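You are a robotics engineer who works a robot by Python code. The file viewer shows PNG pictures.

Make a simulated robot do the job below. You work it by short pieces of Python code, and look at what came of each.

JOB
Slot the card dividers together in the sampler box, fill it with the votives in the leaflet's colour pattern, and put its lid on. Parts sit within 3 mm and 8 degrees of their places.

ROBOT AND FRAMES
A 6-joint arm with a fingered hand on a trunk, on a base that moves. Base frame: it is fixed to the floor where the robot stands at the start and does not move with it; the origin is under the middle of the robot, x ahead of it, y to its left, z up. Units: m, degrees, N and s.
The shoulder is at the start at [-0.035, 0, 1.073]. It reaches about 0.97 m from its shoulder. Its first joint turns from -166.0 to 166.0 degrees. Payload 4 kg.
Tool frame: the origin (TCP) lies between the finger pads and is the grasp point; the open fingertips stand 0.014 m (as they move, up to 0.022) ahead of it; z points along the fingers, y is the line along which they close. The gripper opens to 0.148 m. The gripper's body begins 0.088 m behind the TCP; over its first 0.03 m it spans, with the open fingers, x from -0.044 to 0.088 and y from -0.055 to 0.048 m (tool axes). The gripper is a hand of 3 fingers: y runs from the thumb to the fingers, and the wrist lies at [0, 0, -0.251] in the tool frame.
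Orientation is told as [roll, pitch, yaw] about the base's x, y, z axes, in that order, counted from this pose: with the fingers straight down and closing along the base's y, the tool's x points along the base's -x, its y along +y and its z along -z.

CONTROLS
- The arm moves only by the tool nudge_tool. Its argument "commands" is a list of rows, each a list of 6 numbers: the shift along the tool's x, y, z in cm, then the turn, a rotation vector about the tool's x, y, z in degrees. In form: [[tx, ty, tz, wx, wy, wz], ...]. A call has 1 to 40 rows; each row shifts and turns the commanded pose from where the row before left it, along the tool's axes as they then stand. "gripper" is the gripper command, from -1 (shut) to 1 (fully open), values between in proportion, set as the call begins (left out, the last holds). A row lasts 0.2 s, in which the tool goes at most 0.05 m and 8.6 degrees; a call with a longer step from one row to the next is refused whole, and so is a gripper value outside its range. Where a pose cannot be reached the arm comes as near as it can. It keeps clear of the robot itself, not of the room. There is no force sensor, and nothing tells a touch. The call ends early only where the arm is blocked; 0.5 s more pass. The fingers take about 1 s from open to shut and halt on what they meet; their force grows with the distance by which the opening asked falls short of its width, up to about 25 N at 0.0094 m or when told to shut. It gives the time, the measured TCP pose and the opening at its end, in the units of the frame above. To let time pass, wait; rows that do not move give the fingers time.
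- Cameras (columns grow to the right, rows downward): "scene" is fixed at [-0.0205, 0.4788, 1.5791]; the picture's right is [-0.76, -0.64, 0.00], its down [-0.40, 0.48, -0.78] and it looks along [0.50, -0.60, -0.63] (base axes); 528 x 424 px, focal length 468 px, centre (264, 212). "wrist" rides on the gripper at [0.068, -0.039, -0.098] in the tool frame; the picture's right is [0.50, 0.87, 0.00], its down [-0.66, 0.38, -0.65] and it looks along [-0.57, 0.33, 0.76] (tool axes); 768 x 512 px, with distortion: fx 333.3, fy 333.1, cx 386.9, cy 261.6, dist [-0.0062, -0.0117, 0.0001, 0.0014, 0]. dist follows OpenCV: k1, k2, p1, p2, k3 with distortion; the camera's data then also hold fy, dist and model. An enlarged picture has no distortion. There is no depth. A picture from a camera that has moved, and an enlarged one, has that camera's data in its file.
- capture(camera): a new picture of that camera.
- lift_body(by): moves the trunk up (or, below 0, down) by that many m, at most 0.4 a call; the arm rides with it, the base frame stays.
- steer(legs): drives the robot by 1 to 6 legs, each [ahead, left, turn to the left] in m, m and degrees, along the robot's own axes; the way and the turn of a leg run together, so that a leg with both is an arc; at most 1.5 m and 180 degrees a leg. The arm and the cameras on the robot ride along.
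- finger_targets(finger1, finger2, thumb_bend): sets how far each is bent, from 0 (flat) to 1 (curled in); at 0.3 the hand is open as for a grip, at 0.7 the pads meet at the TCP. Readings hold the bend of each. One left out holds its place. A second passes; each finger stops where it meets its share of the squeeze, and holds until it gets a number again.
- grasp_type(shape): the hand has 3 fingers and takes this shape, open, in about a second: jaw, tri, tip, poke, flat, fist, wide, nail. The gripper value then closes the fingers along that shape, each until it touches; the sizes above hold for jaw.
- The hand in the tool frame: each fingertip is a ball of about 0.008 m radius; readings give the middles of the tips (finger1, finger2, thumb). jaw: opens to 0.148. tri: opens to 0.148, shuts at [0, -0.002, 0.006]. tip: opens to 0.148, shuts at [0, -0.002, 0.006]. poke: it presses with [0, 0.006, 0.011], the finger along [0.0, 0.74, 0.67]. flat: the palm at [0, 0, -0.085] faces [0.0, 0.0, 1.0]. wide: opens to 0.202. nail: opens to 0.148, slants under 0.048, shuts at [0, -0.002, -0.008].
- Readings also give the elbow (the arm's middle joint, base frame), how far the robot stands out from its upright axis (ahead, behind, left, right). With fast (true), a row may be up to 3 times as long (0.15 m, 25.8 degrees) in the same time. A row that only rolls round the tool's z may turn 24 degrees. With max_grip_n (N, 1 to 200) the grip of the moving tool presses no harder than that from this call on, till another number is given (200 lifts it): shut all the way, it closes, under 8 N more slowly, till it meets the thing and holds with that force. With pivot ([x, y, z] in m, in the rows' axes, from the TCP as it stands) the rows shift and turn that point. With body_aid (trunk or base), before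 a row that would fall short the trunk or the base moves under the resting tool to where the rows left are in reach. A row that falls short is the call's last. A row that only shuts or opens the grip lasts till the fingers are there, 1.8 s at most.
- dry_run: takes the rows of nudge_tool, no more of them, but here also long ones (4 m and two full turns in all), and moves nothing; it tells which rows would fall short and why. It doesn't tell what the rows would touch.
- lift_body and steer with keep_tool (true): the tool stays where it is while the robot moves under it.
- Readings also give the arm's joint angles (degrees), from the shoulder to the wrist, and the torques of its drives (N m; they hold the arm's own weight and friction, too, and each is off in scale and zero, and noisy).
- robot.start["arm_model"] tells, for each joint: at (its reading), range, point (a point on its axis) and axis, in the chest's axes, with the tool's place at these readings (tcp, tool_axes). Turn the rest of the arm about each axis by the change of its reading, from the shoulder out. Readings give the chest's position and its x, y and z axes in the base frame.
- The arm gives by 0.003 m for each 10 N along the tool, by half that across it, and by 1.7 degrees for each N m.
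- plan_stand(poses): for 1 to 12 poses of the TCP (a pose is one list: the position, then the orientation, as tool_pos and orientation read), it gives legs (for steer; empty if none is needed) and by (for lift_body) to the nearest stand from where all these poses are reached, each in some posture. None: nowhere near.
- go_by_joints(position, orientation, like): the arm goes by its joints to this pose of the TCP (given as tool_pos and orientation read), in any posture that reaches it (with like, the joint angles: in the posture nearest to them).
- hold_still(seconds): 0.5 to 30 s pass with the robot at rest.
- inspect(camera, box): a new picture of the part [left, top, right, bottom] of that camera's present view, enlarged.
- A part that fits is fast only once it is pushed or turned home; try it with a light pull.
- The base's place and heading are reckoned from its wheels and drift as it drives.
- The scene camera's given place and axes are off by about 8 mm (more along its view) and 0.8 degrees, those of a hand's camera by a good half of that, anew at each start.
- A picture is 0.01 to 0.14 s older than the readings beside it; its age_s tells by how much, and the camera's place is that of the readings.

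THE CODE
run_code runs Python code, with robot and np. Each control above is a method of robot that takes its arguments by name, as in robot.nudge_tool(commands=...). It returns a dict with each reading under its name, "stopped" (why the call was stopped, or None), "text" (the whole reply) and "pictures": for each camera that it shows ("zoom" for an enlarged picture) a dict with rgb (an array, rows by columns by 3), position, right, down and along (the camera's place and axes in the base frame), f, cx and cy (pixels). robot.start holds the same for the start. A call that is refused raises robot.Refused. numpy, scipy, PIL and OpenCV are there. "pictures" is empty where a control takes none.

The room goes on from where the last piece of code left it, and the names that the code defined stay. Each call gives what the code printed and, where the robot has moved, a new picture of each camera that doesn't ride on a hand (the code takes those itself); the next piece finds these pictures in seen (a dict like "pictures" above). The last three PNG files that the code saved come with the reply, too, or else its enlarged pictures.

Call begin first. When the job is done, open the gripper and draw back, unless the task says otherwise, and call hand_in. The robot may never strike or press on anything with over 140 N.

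Request:
begin()

```text
The code runs in /workdir/runs/start0.
clock: 0.0
tool_pos: [0.1735, -0.3003, 1.0759]
orientation: [0.0, 0.0, 0.0]
gripper_width: 0.1481
shape: jaw
bend: [0.3, 0.3, 0.3]
fingertips: [[0.0711, 0.0415, 0.0058], [-0.0711, 0.041, 0.0065], [0.0, -0.0821, 0.0058]]
joint angles: [61.4, -5.1, 0.0, 116.5, 9.5, 64.2, -155.2]
joint torques: [0.93, -6.71, -0.24, -6.57, 0.08, -0.07, -0.04]
elbow: [0.0329, -0.0041, 1.4426]
trunk travel left (down, up): [-0.225, 0.092]
robot x, y, heading: [-0.0008, -0.004, 0.0]
stands out: [0.26, 0.302, 0.357, 0.39]
chest position: [-0.064, 0.0005, 1.0766]
chest axes: [[0.9857, 0.0, -0.1686], [0.0, 1.0, 0.0], [0.1686, 0.0, 0.9857]]
at 0 s; pictures: scene
```

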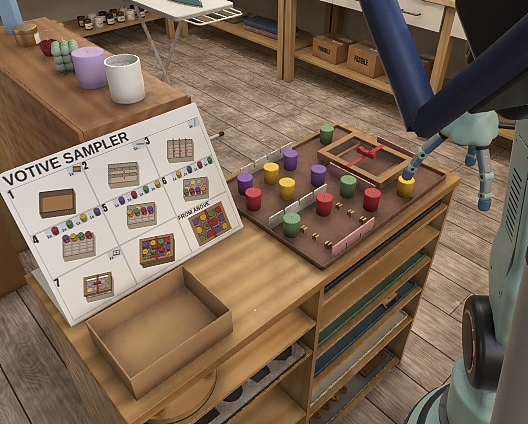

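```python
from PIL import Image
import json
print({k:v for k,v in robot.start.items() if k not in('pictures',)})
def save(p,name):
    Image.fromarray(p['rgb']).save(name)
r=robot.inspect(camera='scene',box=[0,95,250,330]); save(r['pictures']['zoom'],'a.png'); print(r['pictures']['zoom']['rgb'].shape, r['text'])
r=robot.inspect(camera='scene',box=[220,110,460,290]); save(r['pictures']['zoom'],'b.png')
r=robot.capture(camera='wrist'); save(r['pictures']['wrist'],'c.png'); print({k:v for k,v in r['pictures']['wrist'].items() if k!='rgb'})
```

```text
{'stopped': None, 'text': 'clock: 0.0\ntool_pos: [0.1735, -0.3003, 1.0759]\norientation: [0.0, 0.0, 0.0]\ngripper_width: 0.1481\nshape: jaw\nbend: [0.3, 0.3, 0.3]\nfingertips: [[0.0711, 0.0415, 0.0058], [-0.0711, 0.041, 0.0065], [0.0, -0.0821, 0.0058]]\njoint angles: [61.4, -5.1, 0.0, 116.5, 9.5, 64.2, -155.2]\njoint torques: [0.93, -6.71, -0.24, -6.57, 0.08, -0.07, -0.04]\nelbow: [0.0329, -0.0041, 1.4426]\ntrunk travel left (down, up): [-0.225, 0.092]\nrobot x, y, heading: [-0.0008, -0.004, 0.0]\nstands out: [0.26, 0.302, 0.357, 0.39]\nchest position: [-0.064, 0.0005, 1.0766]\nchest axes: [[0.9857, 0.0, -0.1686], [0.0, 1.0, 0.0], [0.1686, 0.0, 0.9857]]', 'clock': 0.0, 'tool_pos': [0.1735, -0.3003, 1.0759], 'orientation': [0.0, 0.0, 0.0], 'gripper_width': 0.1481, 'shape': 'jaw', 'bend': [0.3, 0.3, 0.3], 'fingertips': [[0.0711, 0.0415, 0.0058], [-0.0711, 0.041, 0.0065], [0.0, -0.0821, 0.0058]], 'joint angles': [61.4, -5.1, 0.0, 116.5, 9.5, 64.2, -155.2], 'joint torques': [0.93, -6.71, -0.24, -6.57, 0.08, -0.07, -0.04], 'elbow': [0.0329, -0.0041, 1.4426], 'trunk travel left (down, up)': [-0.225, 0.092], 'robot x, y, heading': [-0.0008, -0.004, 0.0], 'stands out': [0.26, 0.302, 0.357, 0.39], 'chest position': [-0.064, 0.0005, 1.0766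], 'chest axes': [[0.9857, 0.0, -0.1686], [0.0, 1.0, 0.0], [0.1686, 0.0, 0.9857]], 'arm_model': {'at': [61.4, -5.11, 0.0, 116.52, 9.48, 64.21, -155.21], 'range': [[-164.0, 164.0], [-84.0, 118.0], [0.0, 0.0], [2.0, 147.0], [-164.0, 164.0], [-115.0, 115.0], [-172.0, 172.0]], 'point': [[0.03, 0.0, -0.1675], [0.03, 0.0, 0.0], [0.0252, 0.0088, 0.1119], [0.0322, -0.004, 0.3763], [0.0881, -0.1066, 0.3713], [0.1928, -0.2987, 0.2855], [0.2046, -0.2987, 0.2165]], 'axis': [[0.0, 0.0, -1.0], [0.878, 0.4787, 0.0], [0.0, 0.0, 0.0], [0.878, 0.4787, 0.0], [0.4456, -0.8174, -0.365], [0.8948, 0.4193, 0.1533], [0.1689, 0.0, -0.9856]], 'slides': [False, False, False, False, False, False, False], 'tcp': [0.2352, -0.2987, 0.0385], 'tool_axes': [[-0.9856, 0.0, -0.1689], [0.0, 1.0, 0.0], [0.1689, 0.0, -0.9856]]}}
(424, 528, 3) 1.80 times; it has an f, cx and cy of its own
{'position': array([ 0.1053, -0.3388,  1.1747]), 'right': array([-0.4996,  0.8663,  0.001 ]), 'down': array([0.6564, 0.3777, 0.6531]), 'along': array([ 0.5654,  0.327 , -0.7573]), 'f': 333.3, 'cx': 386.9, 'cy': 261.6, 'fy': 333.1, 'dist': array([-0.0062, -0.0117,  0.0001,  0.0014,  0.    ]), 'model': 'radial', 'age_s': 0.11}
at 0 s; pictures: a.png, b.png, c.png
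```

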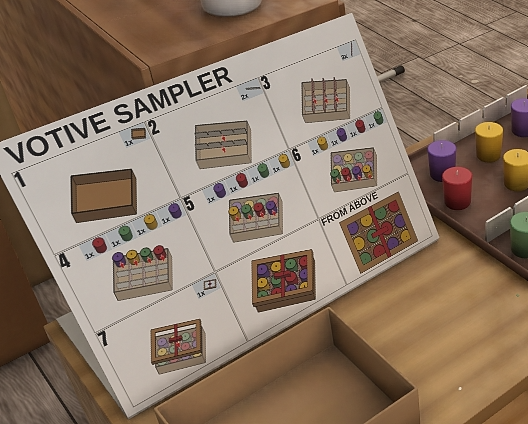

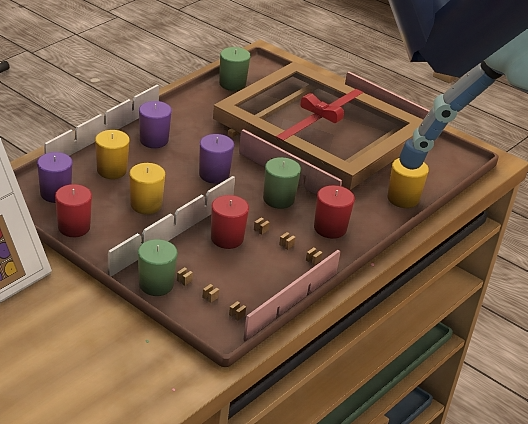

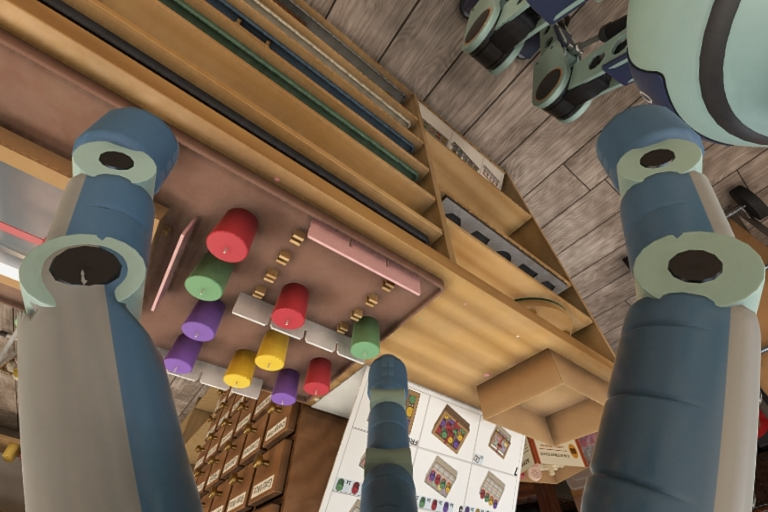

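```python
def zoom(cam,box,name,scale=2):
    r=robot.inspect(camera=cam,box=box); p=r['pictures']['zoom']
    im=Image.fromarray(p['rgb'])
    if scale!=1: im=im.resize((im.width*scale,im.height*scale),Image.LANCZOS)
    im.save(name); return p
zoom('scene',[80,115,210,220],'a.png')
zoom('scene',[125,150,245,275],'b.png')
zoom('scene',[40,185,170,310],'c.png')
```

```text
at 0 s; pictures: a.png, b.png, c.png
```

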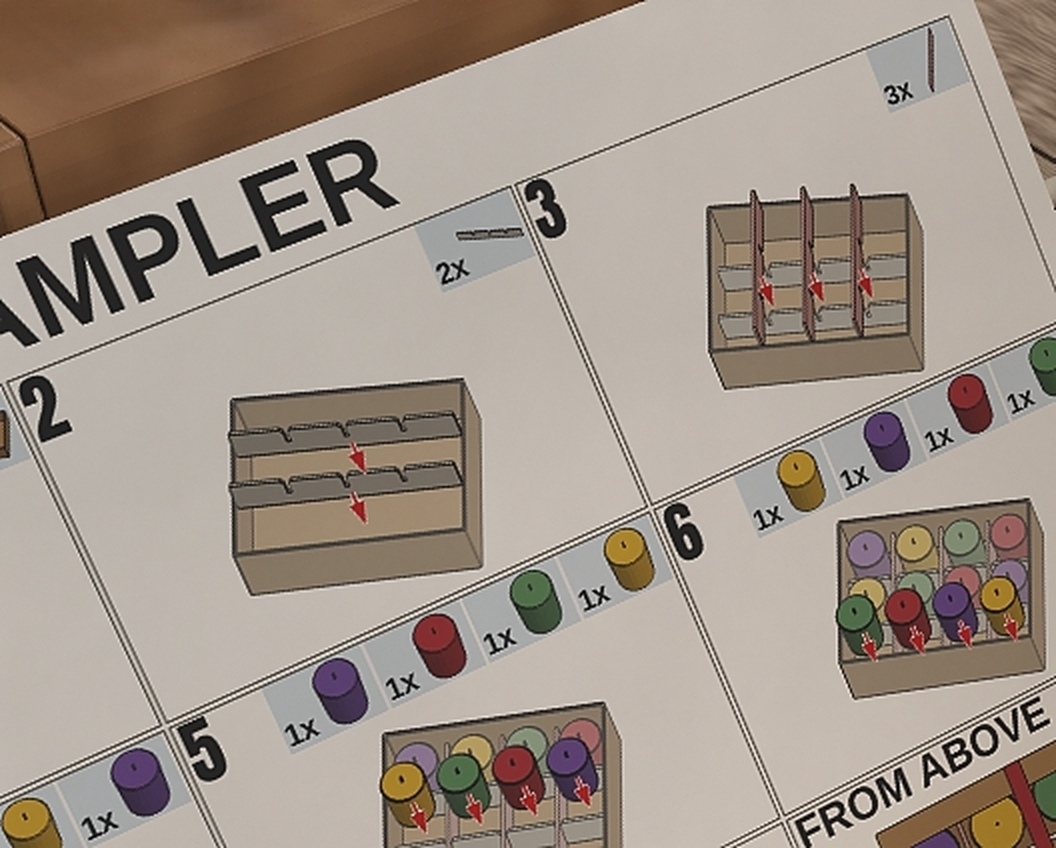

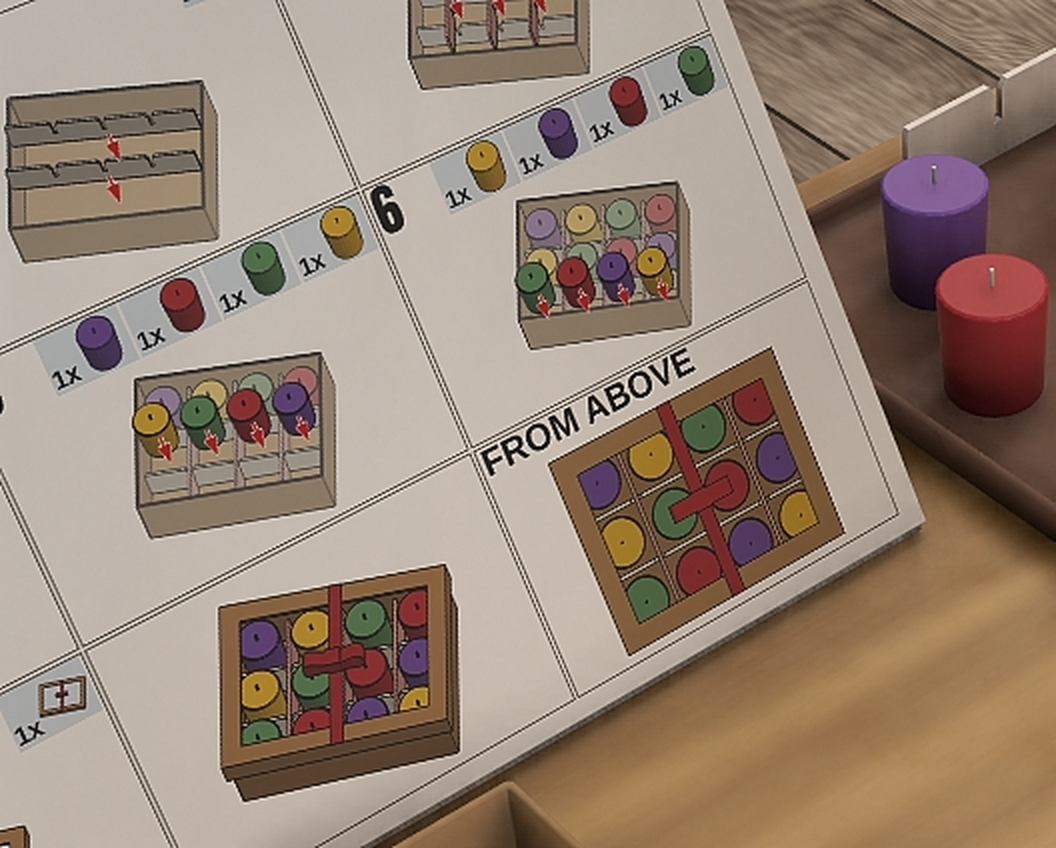

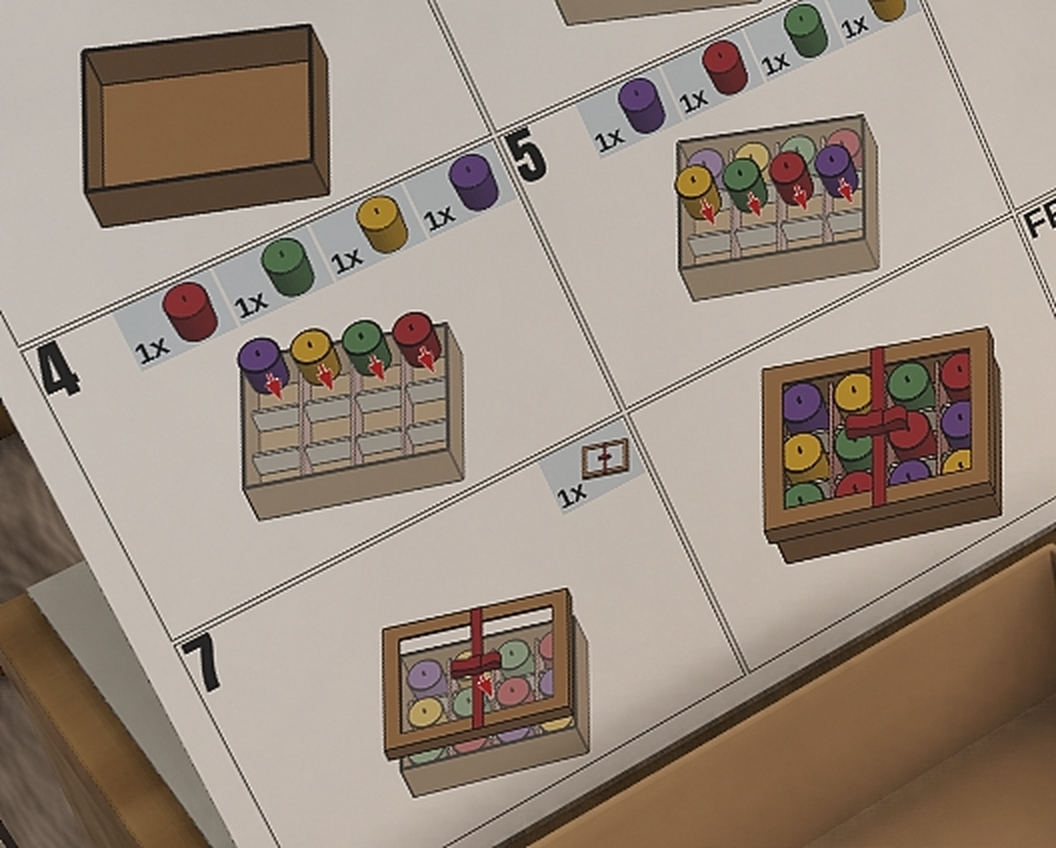

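```python
zoom('scene',[260,190,390,280],'a.png')
zoom('scene',[305,115,445,215],'b.png')
zoom('scene',[70,255,250,410],'c.png')
```

```text
at 0 s; pictures: a.png, b.png, c.png
```

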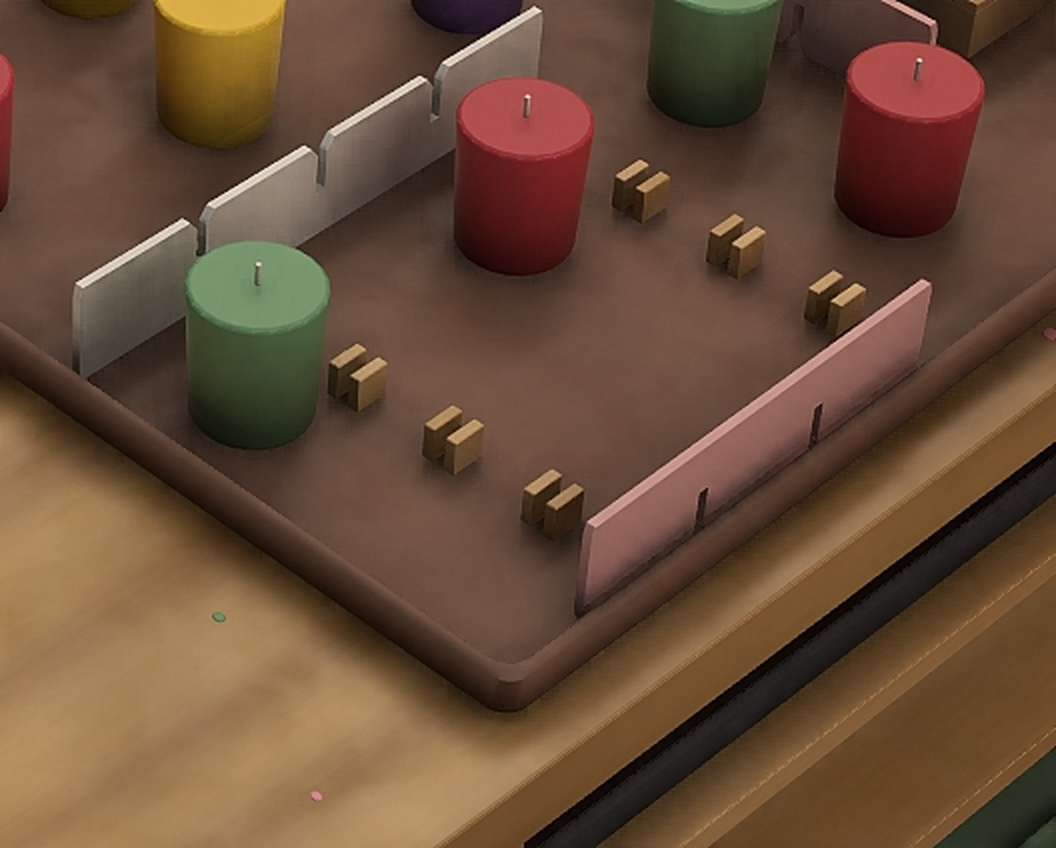

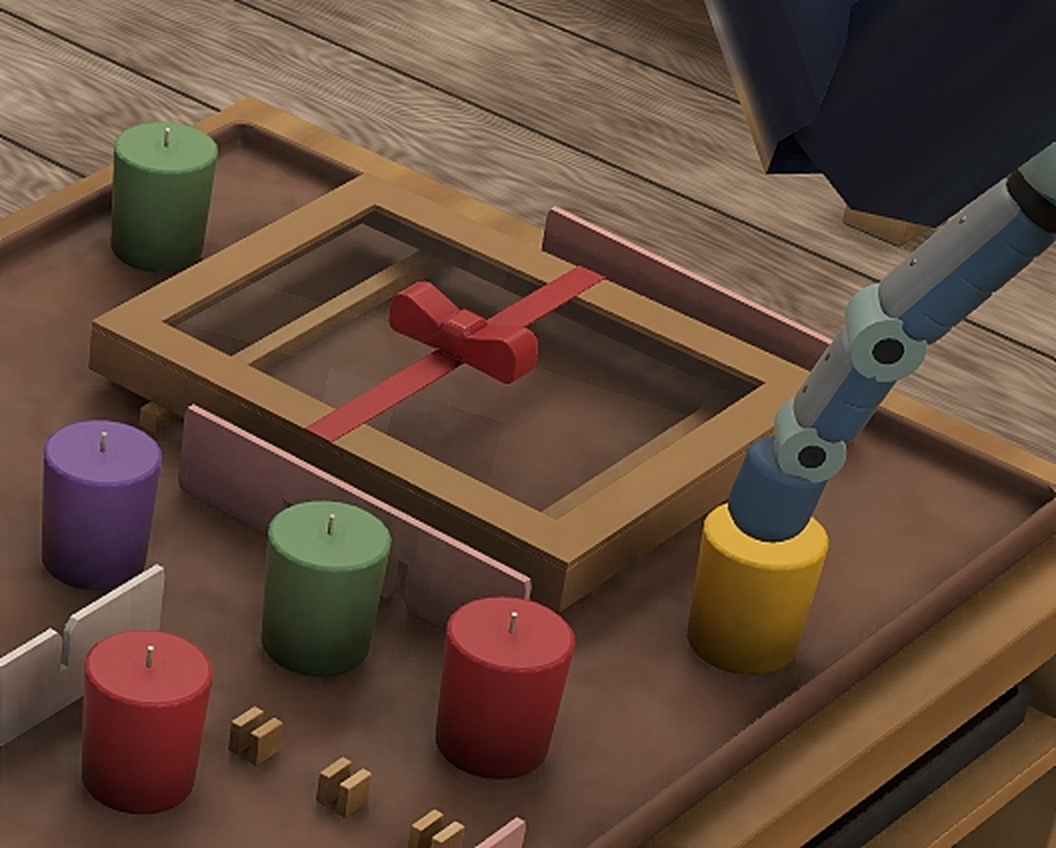

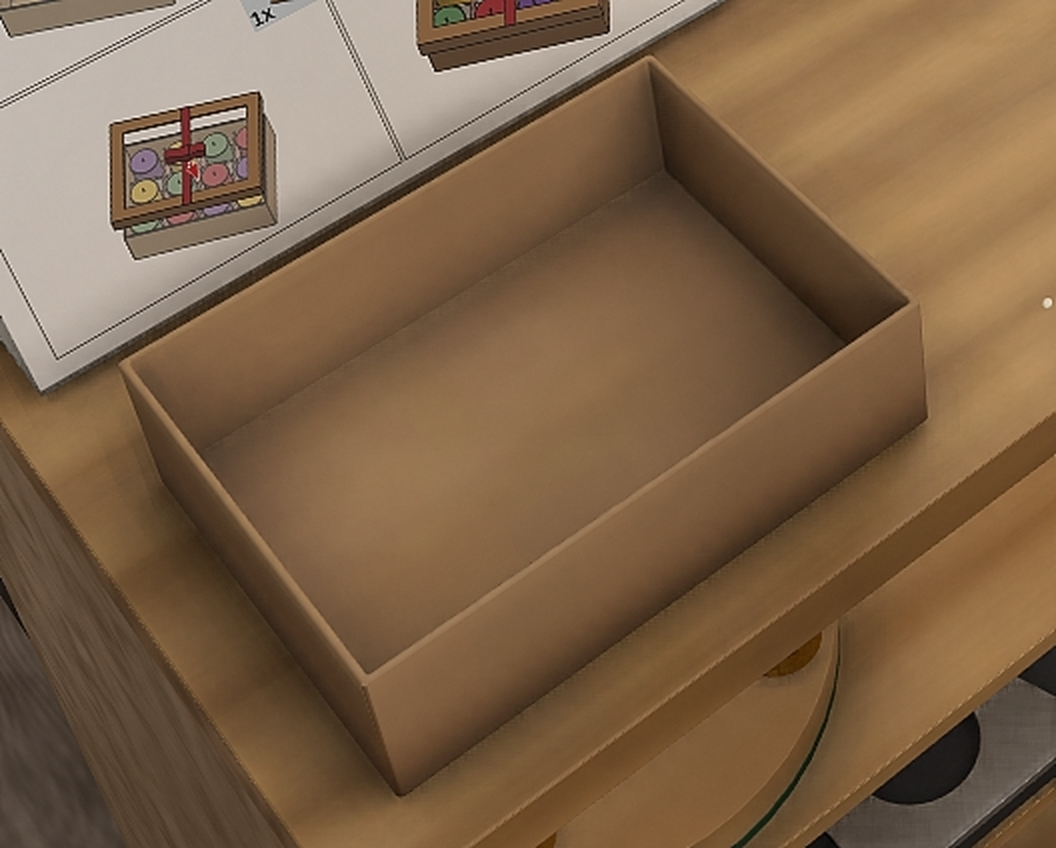

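```python
import cv2
from scipy.spatial.transform import Rotation as Rot
R0=np.diag([-1.,1,-1])
def Rori(o): return Rot.from_euler('xyz',o,degrees=True).as_matrix()@R0
def oriR(R): return Rot.from_matrix(R@R0.T).as_euler('xyz',degrees=True)
def camR(p):
    M=np.array([p['right'],p['down'],p['along']],float).T
    U,_,Vt=np.linalg.svd(M); return U@Vt
def ray(p,uv):
    uv=np.array(uv,float)
    fy=p.get('fy',p['f'])
    if p.get('dist') is not None and np.any(p['dist']):
        K=np.array([[p['f'],0,p['cx']],[0,fy,p['cy']],[0,0,1]])
        x=cv2.undistortPoints(uv.reshape(1,1,2),K,np.array(p['dist'],float)).ravel()
    else: x=np.array([(uv[0]-p['cx'])/p['f'],(uv[1]-p['cy'])/fy])
    d=camR(p)@np.array([x[0],x[1],1.]); return np.array(p['position'],float),d/np.linalg.norm(d)
def proj(p,X):
    X=np.atleast_2d(np.array(X,float)); c=(X-np.array(p['position']))@camR(p)
    x=c[:,:2]/c[:,2:]
    if p.get('dist') is not None and np.any(p['dist']):
        k1,k2,p1,p2,k3=p['dist']; r2=(x**2).sum(1,keepdims=True)
        xx,yy=x[:,:1],x[:,1:]
        rad=1+k1*r2+k2*r2**2+k3*r2**3
        x=np.hstack([xx*rad+2*p1*xx*yy+p2*(r2+2*xx**2),yy*rad+p1*(r2+2*yy**2)+2*p2*xx*yy])
    return np.c_[x[:,0]*p['f']+p['cx'],x[:,1]*p.get('fy',p['f'])+p['cy']]
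def onz(p,uv,z):
    o,d=ray(p,uv); return o+d*(z-o[2])/d[2]
def tri(obs):
    A=np.zeros((3,3));b=np.zeros(3);L=[]
    for p,uv in obs:
        o,d=ray(p,uv); P=np.eye(3)-np.outer(d,d); A+=P;b+=P@o;L.append((o,P))
    X=np.linalg.solve(A,b); return X,[round(float(np.linalg.norm(P@(X-o)))*1000,1) for o,P in L]
np.set_printoptions(precision=4,suppress=True,linewidth=150)
S=robot.capture(camera='scene')['pictures']['scene']; W=robot.capture(camera='wrist')['pictures']['wrist']
S0=S
print({k:v for k,v in S.items() if k!='rgb'})
for n,a,b in [('traycorner',(322.5,268.5),(441,285)),('green',(291.5,218),(366,350)),('red',(324.5,199),(288,321)),('box corner',(131,389.5),(612,388)),('box c2',(232,308),(548,350)),('box c3',(183,265),(477,388))]:
    print(n,tri([(S,a),(W,b)]))
```

```text
{'position': array([-0.0205,  0.4788,  1.5791]), 'right': array([-0.7645, -0.6446,  0.    ]), 'down': array([-0.4032,  0.4782, -0.7802]), 'along': array([ 0.503 , -0.5965, -0.6255]), 'f': 467.6, 'cx': 264.0, 'cy': 212.0, 'age_s': 0.129}
traycorner (array([ 0.3311, -0.1289,  0.8726]), [0.4, 0.4])
green (array([ 0.4489, -0.1738,  0.917 ]), [2.0, 2.0])
red (array([ 0.437 , -0.2835,  0.9168]), [1.8, 1.8])
box corner (array([0.4033, 0.3036, 0.8718]), [9.9, 9.9])
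box c2 (array([0.3728, 0.088 , 0.8895]), [18.4, 18.4])
box c3 (array([0.523 , 0.0747, 0.888 ]), [21.5, 21.5])
at 0 s; pictures: none, as the robot has not moved
```

```python
import time
st={'P':np.array(robot.start['tool_pos']),'R':Rori(robot.start['orientation'])}
last=robot.start
def rows_to(P0,R0_,P1,R1,step=0.03,astep=7.0):
    rv=Rot.from_matrix(R0_.T@R1).as_rotvec(degrees=True)
    n=int(max(1,np.ceil(np.linalg.norm(P1-P0)/step-1e-6),np.ceil(np.linalg.norm(rv)/astep-1e-6)))
    rows=[];R=R0_.copy();dR=Rot.from_rotvec(rv/n,degrees=True).as_matrix()
    for i in range(n):
        d=R.T@((P1-P0)/n); rows.append([*(d*100),*(rv/n)]); R=R@dR
    return [[float(x) for x in r] for r in rows]
def show(r):
    print('t',r['clock'],'pos',r['tool_pos'],'ori',r['orientation'],'w',r['gripper_width'],'J',r['joint angles'],'stop',r['stopped'])
def upd(r):
    global last; last=r
    return r
def meas(): return np.array(last['tool_pos']),Rori(last['orientation'])
def move(P,ori=None,step=0.03,astep=7.0,v=True,**kw):
    P=np.array(P,float); R=st['R'] if ori is None else (Rori(ori) if np.ndim(ori)==1 else ori)
    rows=rows_to(st['P'],st['R'],P,R,step,astep)
    for i in range(0,len(rows),40):
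        r=upd(robot.nudge_tool(commands=rows[i:i+40],**kw))
        if r['stopped']:
            print('STOPPED',r['text']); st['P'],st['R']=meas(); raise RuntimeError('stopped')
    st['P']=P;st['R']=R
    if v: show(r); print('   err mm',(np.array(r['tool_pos'])-P)*1000)
    return r
def dry(P,ori):
    rows=rows_to(st['P'],st['R'],np.array(P,float),Rori(ori),0.1,20)
    r=robot.dry_run(commands=rows); print(r['text'])
dry([0.35,-0.3,1.1],[0,0,-90])
for y in(-90,0,-180):
    for P in ([0.43,0.2,0.9],[0.7,-0.55,0.9],[0.7,-0.25,0.9],[0.35,-0.2,0.9]):
        print(P,y,robot.plan_stand(poses=[P+[0,0,y]])['text'])
```

```text
every row is in reach
fingertips at the last pose, as now bent (base frame): [[0.391, -0.227, 1.094], [0.391, -0.369, 1.094], [0.268, -0.298, 1.094]]
[0.43, 0.2, 0.9] -90 legs: []
by: 0.0
[0.7, -0.55, 0.9] -90 legs: [[0.375, -0.975, 0.0]]
by: 0.0
[0.7, -0.25, 0.9] -90 legs: [[1.05, -0.525, 0.0]]
by: 0.0
[0.35, -0.2, 0.9] -90 legs: []
by: 0.0
[0.43, 0.2, 0.9] 0 legs: []
by: 0.0
[0.7, -0.55, 0.9] 0 legs: [[0.375, -0.975, 0.0]]
by: 0.0
[0.7, -0.25, 0.9] 0 legs: [[1.05, -0.525, 0.0]]
by: 0.0
[0.35, -0.2, 0.9] 0 legs: []
by: 0.0
[0.43, 0.2, 0.9] -180 legs: []
by: 0.0
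[0.7, -0.55, 0.9] -180 legs: [[0.375, -0.975, 0.0]]
by: 0.0
[0.7, -0.25, 0.9] -180 legs: [[1.05, -0.525, 0.0]]
by: 0.0
[0.35, -0.2, 0.9] -180 legs: []
by: 0.0
at 0 s; pictures: scene
```

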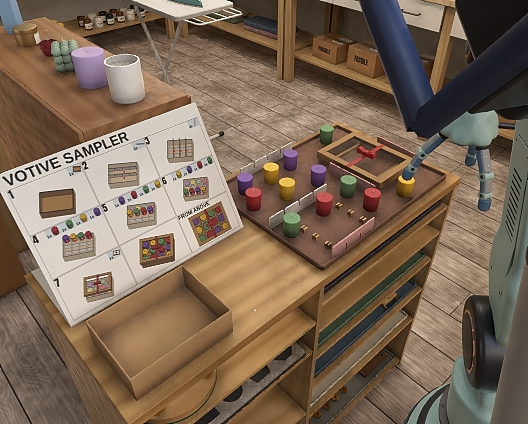

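```python
for n,uv,z in [('P1',(245,177),.915),('R1',(253,192),.915),('Y1',(271,167),.915),('Y2',(287,182),.915),('P2',(290,154),.915),('P3',(318,169),.915),('G1',(291.5,218),.915),('R2',(324.5,199),.915),('G2',(348,180),.915),('R3',(372,193),.915),('Y3',(406,181),.915),('G3',(326.5,129),.915),('bow',(368,152),.91),
  ('W1a',(240,169),.9),('W1b',(292,141),.9),('W2a',(269,217.5),.9),('W2b',(327,183.5),.9),('K1a',(332,247),.9),('K1b',(374,218),.9),('K2a',(330,163),.9),('K2b',(375,186),.9),('K3a',(378,139),.9),
  ('box1',(87,320),.925),('box2',(182,265),.925),('box3',(230,309),.925),('box4',(133,378),.925),('leaf top R',(194,101),1.08),('leafbotR',(243,226),.865),('leafbotL',(73,325),.865),('table',(461,177),.865),('table2',(135,422),.865)]:
    X=onz(S,uv,z); print(n,X,round(np.hypot(X[0]+.035,X[1]),3))
r=move([0.36,-0.3,1.1],[0,0,-90])
def cap(name=None,scale=1):
    p=robot.capture(camera='wrist')['pictures']['wrist']
    p=dict(p); p['tp'],p['tR']=meas()
    if name:
        im=Image.fromarray(p['rgb'])
        if scale!=1: im=im.resize((int(im.width*scale),int(im.height*scale)),Image.LANCZOS)
        im.save(name)
    return p
W1=cap('a.png',1.5)
print(r['text'])
```

```text
P1 [ 0.6402 -0.231   0.915 ] 0.714
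R1 [ 0.5831 -0.1961  0.915 ] 0.648
Y1 [ 0.6194 -0.3081  0.915 ] 0.723
Y2 [ 0.5464 -0.2816  0.915 ] 0.646
P2 [ 0.6207 -0.3899  0.915 ] 0.763
P3 [ 0.5213 -0.3786  0.915 ] 0.673
G1 [ 0.4527 -0.1777  0.915 ] 0.519
R2 [ 0.4362 -0.2836  0.915 ] 0.55
G2 [ 0.4359 -0.386   0.915 ] 0.609
R3 [ 0.3629 -0.3766  0.915 ] 0.548
Y3 [ 0.3239 -0.4749  0.915 ] 0.595
G3 [ 0.6236 -0.5678  0.915 ] 0.87
bow [ 0.4694 -0.5416  0.91  ] 0.74
W1a [ 0.6899 -0.2661  0.9   ] 0.772
W1b [ 0.6738 -0.4691  0.9   ] 0.85
W2a [ 0.5038 -0.1608  0.9   ] 0.562
W2b [ 0.4783 -0.3584  0.9   ] 0.626
K1a [ 0.3386 -0.171   0.9   ] 0.411
K1b [ 0.3192 -0.3141  0.9   ] 0.473
K2a [ 0.5257 -0.4424  0.9   ] 0.714
K2b [ 0.3807 -0.4266  0.9   ] 0.596
K3a [ 0.4912 -0.6379  0.9   ] 0.827
box1 [0.5472 0.2823 0.925 ] 0.647
box2 [0.5213 0.0855 0.925 ] 0.563
box3 [0.374  0.1046 0.925 ] 0.422
box4 [0.3955 0.3004 0.925 ] 0.525
leaf top R [ 0.7879 -0.2167  1.08  ] 0.851
leafbotR [ 0.5575 -0.13    0.865 ] 0.607
leafbotL [0.6092 0.2879 0.865 ] 0.706
table [ 0.2453 -0.6593  0.865 ] 0.716
table2 [0.3694 0.3296 0.865 ] 0.522
t 3.1 pos [0.3608, -0.2985, 1.1012] ori [-0.2, 0.1, -90.2] w 0.1481 J [41.0, 10.8, 0.0, 88.6, 6.5, 73.5, -42.4] stop None
   err mm [0.8 1.5 1.2]
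clock: 3.1
tool_pos: [0.3608, -0.2985, 1.1012]
orientation: [-0.2, 0.1, -90.2]
gripper_width: 0.1481
shape: jaw
bend: [0.3, 0.3, 0.3]
fingertips: [[0.0711, 0.0415, 0.0058], [-0.0711, 0.041, 0.0065], [0.0, -0.0821, 0.0058]]
joint angles: [41.0, 10.8, 0.0, 88.6, 6.5, 73.5, -42.4]
joint torques: [1.69, -11.94, -0.04, -6.5, 0.14, -0.05, -0.06]
elbow: [0.1058, -0.0693, 1.4147]
joints allow a turn about the tool's z of: [210.0, -130.0]
trunk travel left (down, up): [-0.225, 0.092]
robot x, y, heading: [-0.0008, -0.004, 0.0]
stands out: [0.416, 0.302, 0.357, 0.381]
chest position: [-0.0639, 0.0005, 1.0766]
chest axes: [[0.9857, 0.0, -0.1687], [0.0, 1.0, 0.0], [0.1687, 0.0, 0.9857]]
at 3 s; pictures: scene, a.png
```

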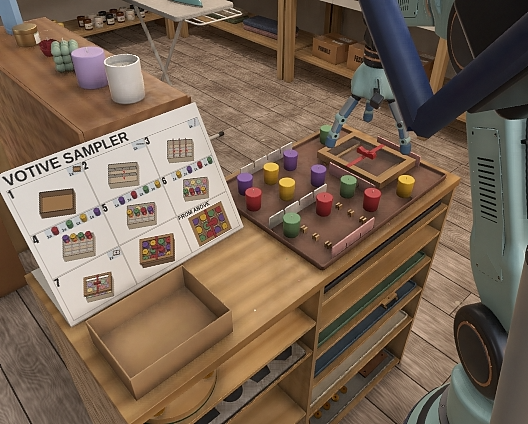

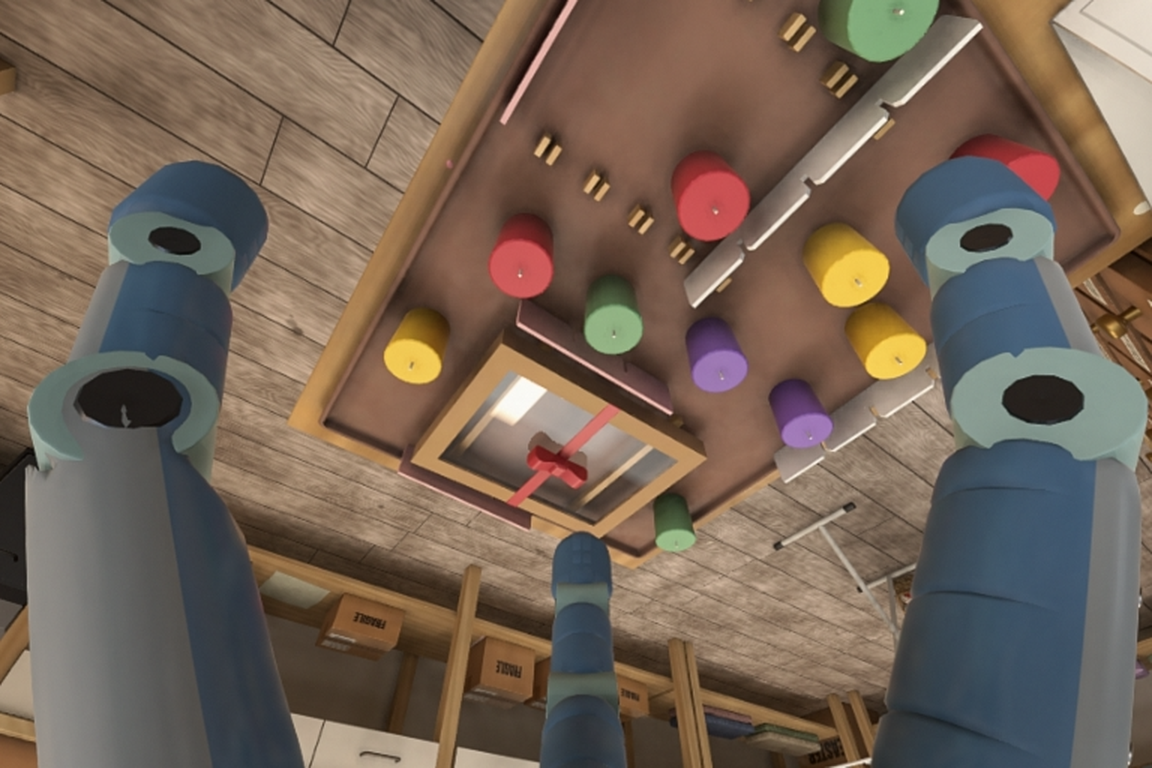

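```python
r=upd(robot.lift_body(by=-0.08)); print(r['text'])
```

```text
clock: 4.6
tool_pos: [0.3602, -0.2974, 1.0216]
orientation: [-0.1, 0.0, -90.1]
gripper_width: 0.1481
shape: jaw
bend: [0.3, 0.3, 0.3]
fingertips: [[0.0711, 0.0415, 0.0058], [-0.0711, 0.041, 0.0065], [0.0, -0.0821, 0.0058]]
joint angles: [41.7, 9.9, 0.0, 88.6, 7.9, 73.2, -43.4]
joint torques: [1.11, -11.38, -0.1, -6.53, 0.05, -0.07, -0.02]
elbow: [0.109, -0.0676, 1.3396]
trunk travel left (down, up): [-0.145, 0.172]
robot x, y, heading: [-0.0008, -0.004, 0.0]
stands out: [0.415, 0.316, 0.357, 0.381]
chest position: [-0.0678, -0.0004, 1.002]
chest axes: [[0.9803, 0.0, -0.1977], [0.0, 1.0, 0.0], [0.1977, 0.0, 0.9803]]
at 5 s; pictures: scene
```

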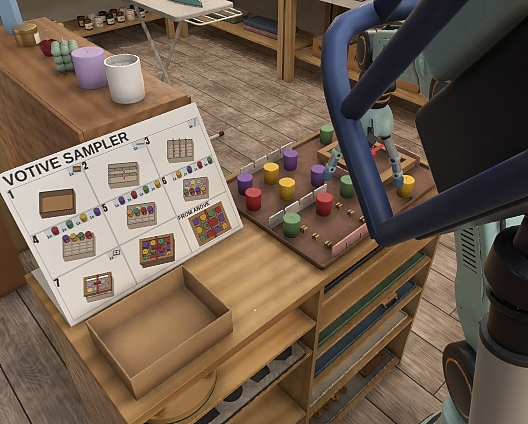

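```python
r=upd(robot.lift_body(by=0.15)); print(r['text'])
st['P'],st['R']=meas()
```

```text
clock: 7.0
tool_pos: [0.3582, -0.2974, 1.1709]
orientation: [0.0, 0.0, -90.0]
gripper_width: 0.1481
shape: jaw
bend: [0.3, 0.3, 0.3]
fingertips: [[0.0711, 0.0415, 0.0058], [-0.0711, 0.041, 0.0065], [0.0, -0.0821, 0.0058]]
joint angles: [40.8, 11.4, 0.0, 92.4, 4.4, 71.5, -42.1]
joint torques: [0.82, -10.68, -0.05, -6.82, 0.18, 0.05, -0.06]
elbow: [0.1036, -0.0757, 1.4926]
trunk travel left (down, up): [-0.295, 0.022]
robot x, y, heading: [-0.001, -0.004, 0.0]
stands out: [0.412, 0.263, 0.357, 0.381]
chest position: [-0.049, -0.0004, 1.1489]
chest axes: [[0.9943, 0.0, -0.1068], [0.0, 1.0, 0.0], [0.1068, 0.0, 0.9943]]
at 7 s; pictures: scene
```

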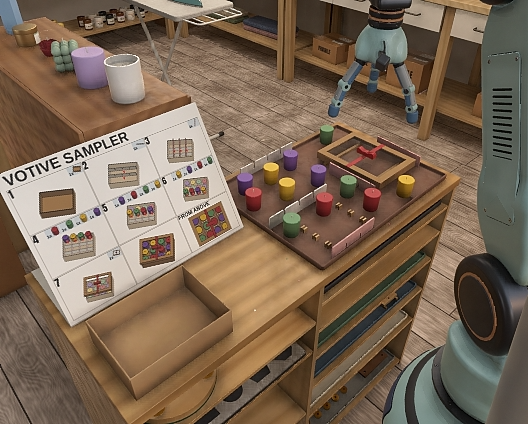

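```python
for x in (0.66,0.68,0.70,0.72):
    for z in (0.9,1.0):
        print(x,z,end=' '); rows=rows_to(st['P'],st['R'],np.array([x,0,z]),Rori([0,0,-90]),0.1,20); print(robot.dry_run(commands=rows)['text'].split('\n')[0][:200])
r=move([0.08,-0.42,1.15],[0,0,-90]); print(r['text'])
W2=cap('a.png')
```

```text
0.66 0.9 every row is in reach
0.66 1.0 every row is in reach
0.68 0.9 every row is in reach
0.68 1.0 every row is in reach
0.7 0.9 every row is in reach
0.7 1.0 every row is in reach
0.72 0.9 would fall short: row 6 (row 6: the arm is stretched; short by 0.021 m and 0.0 degrees; no clear posture reaches the last pose from here; it does with the base 0.1 m ahead and 0.0 to the left; it does
0.72 1.0 would fall short: row 5 (row 5: the arm is stretched; short by 0.032 m and 0.0 degrees; no clear posture reaches the last pose from here; it does with the base 0.1 m ahead and 0.0 to the left; it does
t 9.6 pos [0.0819, -0.4201, 1.1504] ori [0.2, 0.1, -89.9] w 0.1481 J [80.5, 8.7, 0.0, 104.6, 7.0, 66.0, -83.4] stop None
   err mm [ 1.9 -0.1  0.4]
clock: 9.6
tool_pos: [0.0819, -0.4201, 1.1504]
orientation: [0.2, 0.1, -89.9]
gripper_width: 0.1481
shape: jaw
bend: [0.3, 0.3, 0.3]
fingertips: [[0.0711, 0.0415, 0.0058], [-0.0711, 0.041, 0.0065], [0.0, -0.0821, 0.0058]]
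joint angles: [80.5, 8.7, 0.0, 104.6, 7.0, 66.0, -83.4]
joint torques: [0.88, -9.25, -0.03, -6.78, 0.04, -0.08, -0.02]
elbow: [0.0363, -0.0939, 1.5076]
joints allow a turn about the tool's z of: [250.0, -90.0]
trunk travel left (down, up): [-0.295, 0.022]
robot x, y, heading: [-0.0008, -0.004, 0.0]
stands out: [0.26, 0.261, 0.357, 0.503]
chest position: [-0.046, 0.0002, 1.1498]
chest axes: [[0.9941, 0.0, -0.1082], [0.0, 1.0, 0.0], [0.1082, 0.0, 0.9941]]
at 10 s; pictures: scene, a.png
```

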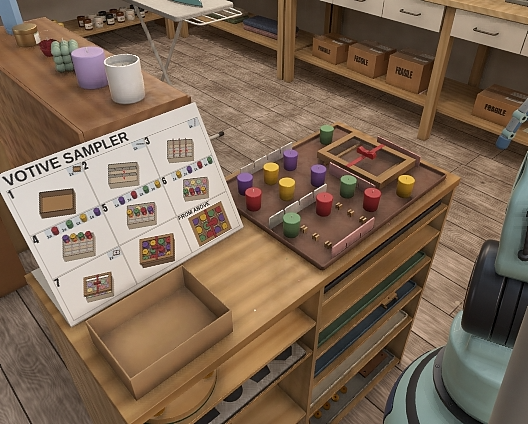

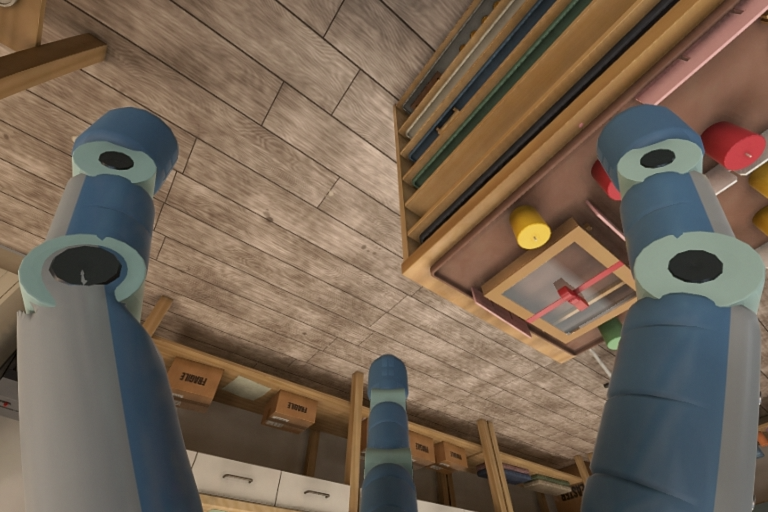

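```python
views=[]
poses=[([0.30,-0.42,1.10],[0,0,-90]),([0.42,-0.42,1.05],[0,0,-90]),([0.45,-0.40,1.08],[0,0,-45]),([0.40,-0.42,1.06],[0,0,0]),([0.42,-0.28,1.04],[0,0,10]),
([0.48,-0.25,1.05],[0,0,-50]),([0.48,-0.22,1.05],[0,0,-100]),([0.50,-0.30,1.06],[0,0,-150]),([0.52,-0.25,1.10],[0,0,-195]),([0.42,-0.15,1.05],[0,0,-140]),
([0.40,-0.10,1.12],[15,10,-90]),([0.40,-0.05,1.05],[0,0,-40]),([0.38,0.0,1.06],[0,0,15]),([0.42,0.10,1.06],[0,0,30]),([0.40,0.17,1.08],[0,0,-20]),([0.42,0.22,1.05],[0,0,-70]),([0.44,0.24,1.06],[0,0,-120]),([0.46,0.2,1.10],[0,0,-170]),([0.40,0.2,1.14],[15,10,-90]),([0.38,0.1,1.16],[0,0,-60])]
for P,o in poses:
    r=move(P,o,v=False,step=0.04,astep=8); robot.hold_still(seconds=0.5); upd(robot.hold_still(seconds=0.5))
    views.append(cap()); print(len(views)-1,(np.array(last['tool_pos'])-P)*1000,np.array(last['orientation'])-o,last['chest position'],last['joint angles'][-1])
def sheet(ps,name,cols=4,w=384):
    ims=[cv2.resize(p['rgb'],(w,int(w*p['rgb'].shape[0]/p['rgb'].shape[1])),interpolation=cv2.INTER_AREA) for p in ps]
    while len(ims)%cols: ims.append(np.zeros_like(ims[0]))
    Image.fromarray(np.vstack([np.hstack(ims[i:i+cols]) for i in range(0,len(ims),cols)])).save(name)
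sheet(views,'a.png')
```

```text
0 [ 2.8 -0.3  0.4] [0.1 0.  0.1] [-0.046, 0.0002, 1.1498] -57.2
1 [ 2.  -0.7  0.8] [0.1 0.  0.1] [-0.046, 0.0002, 1.1498] -46.9
2 [ 1.6 -0.1  1.4] [0.1 0.  0.1] [-0.046, 0.0002, 1.1498] -88.2
3 [ 1.3  1.  -0.4] [ 0.   0.  -0.1] [-0.046, 0.0002, 1.1498] -138.2
4 [1.4 0.4 0.6] [ 0.1 -0.1  0. ] [-0.046, 0.0002, 1.1498] -136.1
5 [ 1.2 -0.7  1.9] [0.1 0.1 0.1] [-0.046, 0.0002, 1.1498] -69.2
6 [1.  0.6 1.5] [-0.1 -0.2  0.2] [-0.046, 0.0002, 1.1498] -16.0
7 [ 0.4 -1.1  1. ] [-0.1 -0.1  0.2] [-0.046, 0.0002, 1.1498] 27.6
8 [ 2.3 -0.2  0.3] [  0.1  -0.1 360. ] [-0.046, 0.0002, 1.1498] 78.4
9 [ 1.2 -0.8  0.8] [0.2 0.1 0. ] [-0.046, 0.0002, 1.1498] 28.7
10 [-0.2 -0.6  2.4] [0.1 0.1 0.2] [-0.046, 0.0002, 1.1498] -36.1
11 [ 2.  -1.5  1.7] [ 0.  -0.1  0.2] [-0.046, 0.0002, 1.1498] -58.1
12 [1.5 0.2 0.9] [ 0.  -0.1  0.2] [-0.046, 0.0002, 1.1498] -105.1
13 [-0.3  0.1  0.1] [ 0.  -0.1  0. ] [-0.046, 0.0002, 1.1498] -105.7
14 [ 1.4 -1.9  1.3] [-0.2  0.   0.2] [-0.046, 0.0002, 1.1498] -45.2
15 [1.  0.  1.9] [0.1 0.1 0.3] [-0.046, 0.0002, 1.1498] 9.3
16 [-0.9  0.6 -0.4] [-0.1 -0.2  0.3] [-0.046, 0.0002, 1.1498] 60.3
17 [0.5 0.7 1.7] [0.  0.3 0.4] [-0.046, 0.0002, 1.1498] 104.7
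18 [ 1.2  0.1 -0.3] [0.1 0.3 0. ] [-0.046, 0.0002, 1.1498] 26.5
19 [ 1.7 -0.7  0.5] [ 0.1 -0.1  0.4] [-0.046, 0.0002, 1.1498] -14.5
at 63 s; pictures: scene, a.png
```

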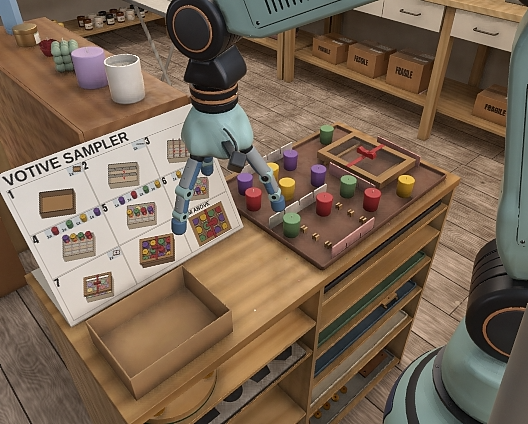

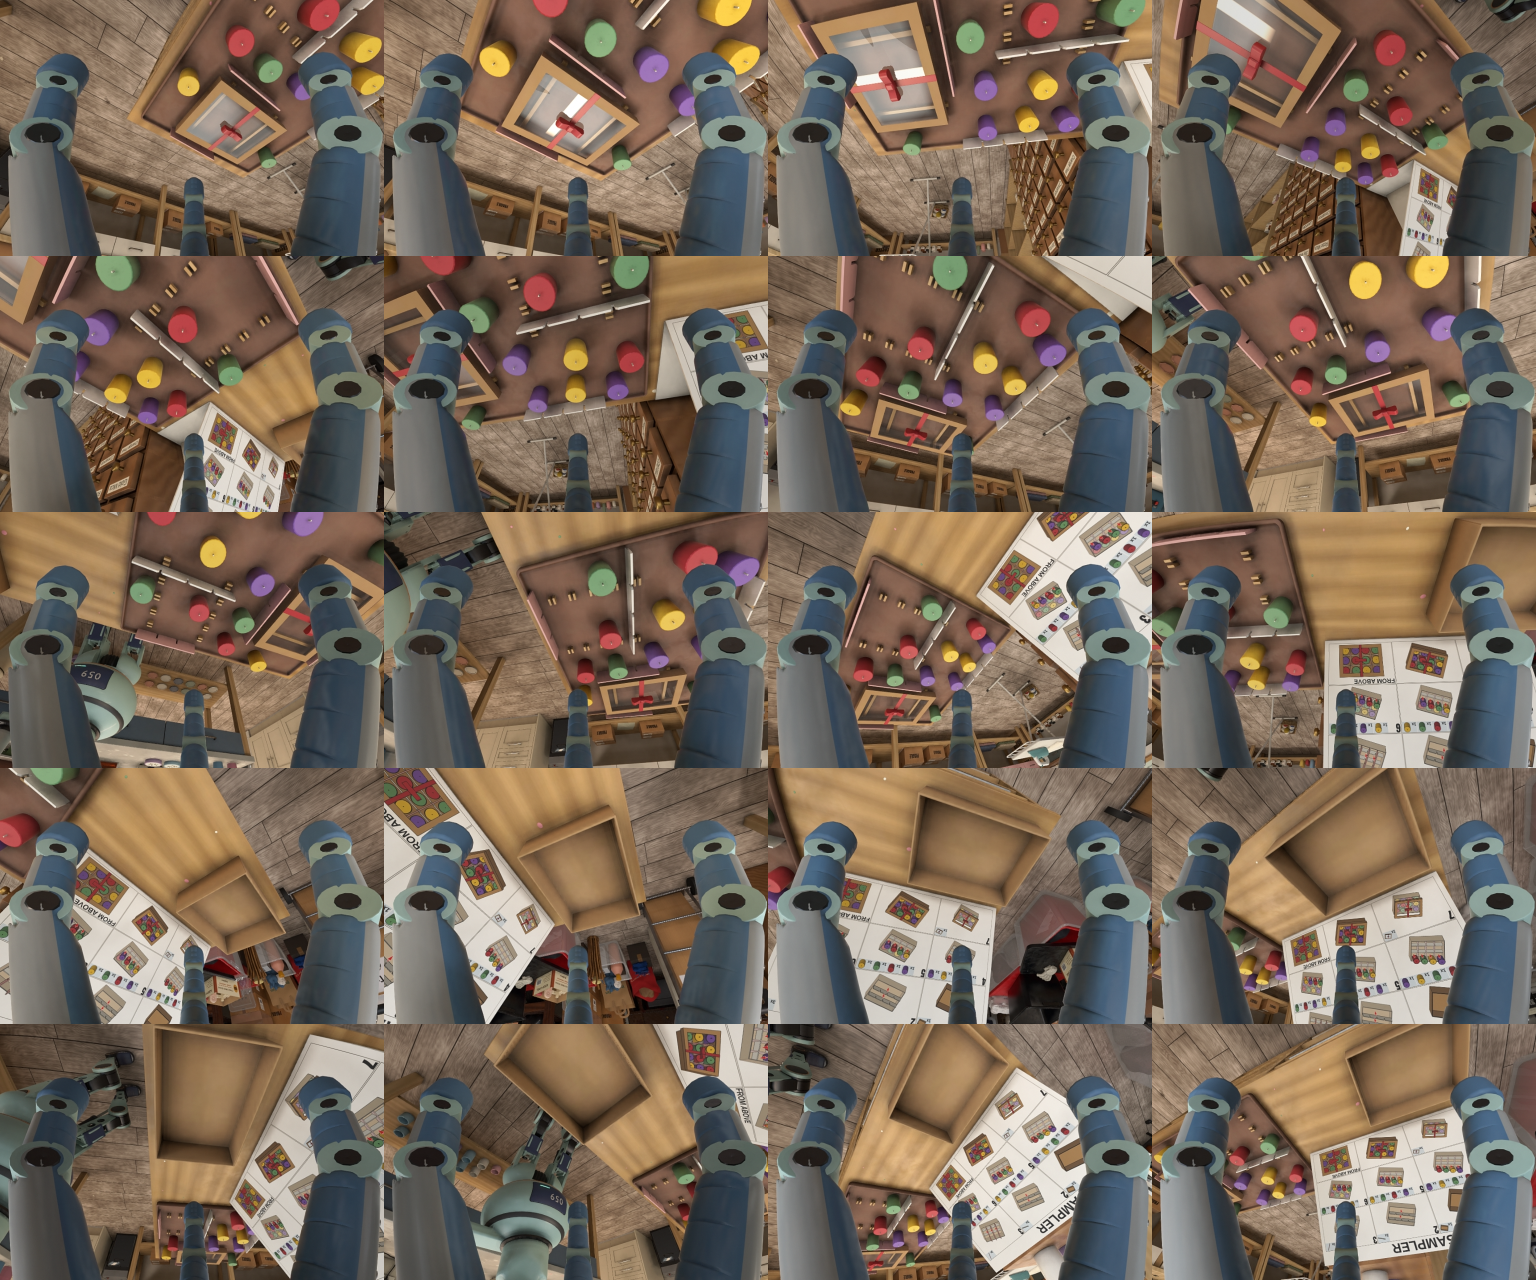

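```python
from scipy.optimize import least_squares
from scipy.sparse import lil_matrix
# nominal mount
Cp=np.mean([p['tR'].T@(p['position']-p['tp']) for p in views],0)
CR=Rot.from_matrix([p['tR'].T@camR(p) for p in views]).mean().as_matrix()
print(Cp,CR, np.std([p['tR'].T@(p['position']-p['tp']) for p in views],0))
sd=np.std(np.array([cv2.GaussianBlur(p['rgb'],(5,5),1).astype(float) for p in views]),0).mean(2)
hm=np.zeros((512,768),np.uint8)
for poly in ([(0,512),(10,250),(60,200),(65,130),(110,100),(185,120),(170,300),(215,512)],[(360,345),(415,345),(425,512),(350,512)],[(590,125),(640,95),(710,120),(768,250),(768,512),(575,512),(615,300)]):
    cv2.fillPoly(hm,[np.array(poly)],255)
mask=255-cv2.dilate(hm,np.ones((9,9)))
sift=cv2.SIFT_create(nfeatures=4000,contrastThreshold=0.015)
K=np.array([[333.3,0,386.9],[0,333.1,261.6],[0,0,1]]);D=np.array(views[0]['dist'])
def feats(p,m=None):
    g=cv2.cvtColor(p['rgb'],cv2.COLOR_RGB2GRAY)
    kp,de=sift.detectAndCompute(g,mask if m is None else m)
    uv=np.array([k.pt for k in kp])-0.25
    de=np.sqrt(de/de.sum(1,keepdims=True)).astype(np.float32)
    return uv,de,cv2.undistortPoints(uv.reshape(-1,1,2),K,D).reshape(-1,2)
F=[feats(p) for p in views]; print([len(f[0]) for f in F])
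bf=cv2.BFMatcher()
def match(i,j):
    m=bf.knnMatch(F[i][1],F[j][1],k=2)
    m=np.array([(a.queryIdx,a.trainIdx) for a,b in m if a.distance<0.75*b.distance])
    if len(m)==0: return m
    di=np.c_[F[i][2][m[:,0]],np.ones(len(m))]@camR(views[i]).T; dj=np.c_[F[j][2][m[:,1]],np.ones(len(m))]@camR(views[j]).T
    di/=np.linalg.norm(di,axis=1,keepdims=True);dj/=np.linalg.norm(dj,axis=1,keepdims=True)
    b=views[j]['position']-views[i]['position']; n=np.cross(di,dj); nn=np.linalg.norm(n,axis=1)
    gap=np.abs(n@b)/nn; ti=(np.cross(b,dj)*n).sum(1)/nn**2; tj=(np.cross(b,di)*n).sum(1)/nn**2
    ok=(ti>0.1)&(tj>0.1)&(ti<2.5)&(gap<0.008+0.012*ti)
    return m[ok]
M={}
for i in range(len(views)):
    for j in range(i+1,len(views)):
        m=match(i,j)
        if len(m)>=8: M[i,j]=m
print({k:len(v) for k,v in M.items()})
```

```text
[ 0.0689 -0.0393 -0.0986] [[ 0.4998 -0.6557 -0.566 ]
 [ 0.8662  0.3781  0.3268]
 [-0.0003 -0.6536  0.7569]] [0.001  0.0011 0.0011]
[1948, 1527, 1888, 1341, 1150, 1525, 1199, 1264, 1213, 1396, 1872, 1041, 1423, 1354, 1224, 1438, 1389, 1530, 1766, 1647]
{(0, 1): 278, (0, 2): 157, (0, 4): 13, (0, 5): 65, (0, 6): 86, (0, 7): 30, (0, 9): 40, (0, 10): 42, (0, 15): 32, (0, 16): 44, (0, 17): 31, (0, 19): 89, (1, 2): 118, (1, 4): 18, (1, 5): 106, (1, 6): 119, (1, 7): 20, (1, 9): 43, (1, 10): 57, (1, 11): 17, (1, 15): 10, (1, 16): 21, (1, 17): 21, (1, 19): 44, (2, 3): 90, (2, 4): 42, (2, 5): 184, (2, 6): 75, (2, 10): 38, (2, 11): 11, (2, 19): 25, (3, 4): 83, (3, 5): 40, (3, 10): 10, (3, 12): 13, (3, 13): 14, (3, 15): 22, (3, 16): 25, (3, 18): 12, (4, 5): 28, (4, 10): 18, (4, 11): 22, (4, 12): 46, (4, 13): 25, (4, 15): 35, (4, 16): 30, (4, 18): 21, (4, 19): 18, (5, 6): 55, (5, 8): 12, (5, 10): 43, (5, 11): 17, (5, 19): 19, (6, 7): 38, (6, 8): 8, (6, 9): 122, (6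, 10): 71, (6, 11): 11, (6, 16): 13, (6, 17): 30, (6, 19): 49, (7, 8): 142, (7, 9): 121, (7, 16): 14, (7, 17): 44, (8, 9): 38, (8, 17): 29, (9, 10): 27, (9, 11): 17, (9, 16): 77, (9, 17): 122, (10, 11): 181, (10, 12): 76, (10, 13): 25, (10, 14): 62, (10, 15): 90, (10, 16): 36, (10, 17): 17, (10, 18): 80, (10, 19): 151, (11, 12): 127, (11, 13): 42, (11, 14): 108, (11, 15): 99, (11, 16): 58, (11, 17): 40, (11, 18): 100, (11, 19): 126, (12, 13): 229, (12, 14): 188, (12, 15): 138, (12, 16): 66, (12, 17): 50, (12, 18): 107, (12, 19): 102, (13, 14): 96, (13, 15): 93, (13, 16): 47, (13, 17): 37, (13, 18): 73, (13, 19): 52, (14, 15): 149, (14, 16): 46, (14, 17): 39, (14, 18): 169, (14, 19): 169, (15, 16): 127, (15, 17): 25, (15, 18): 234, (15, 19): 242, (16, 17): 122, (16, 18): 77, (16, 19): 47, (17, 18): 34, (17, 19): 31, (18, 19): 348}
at 63 s; pictures: none, as the robot has not moved
```

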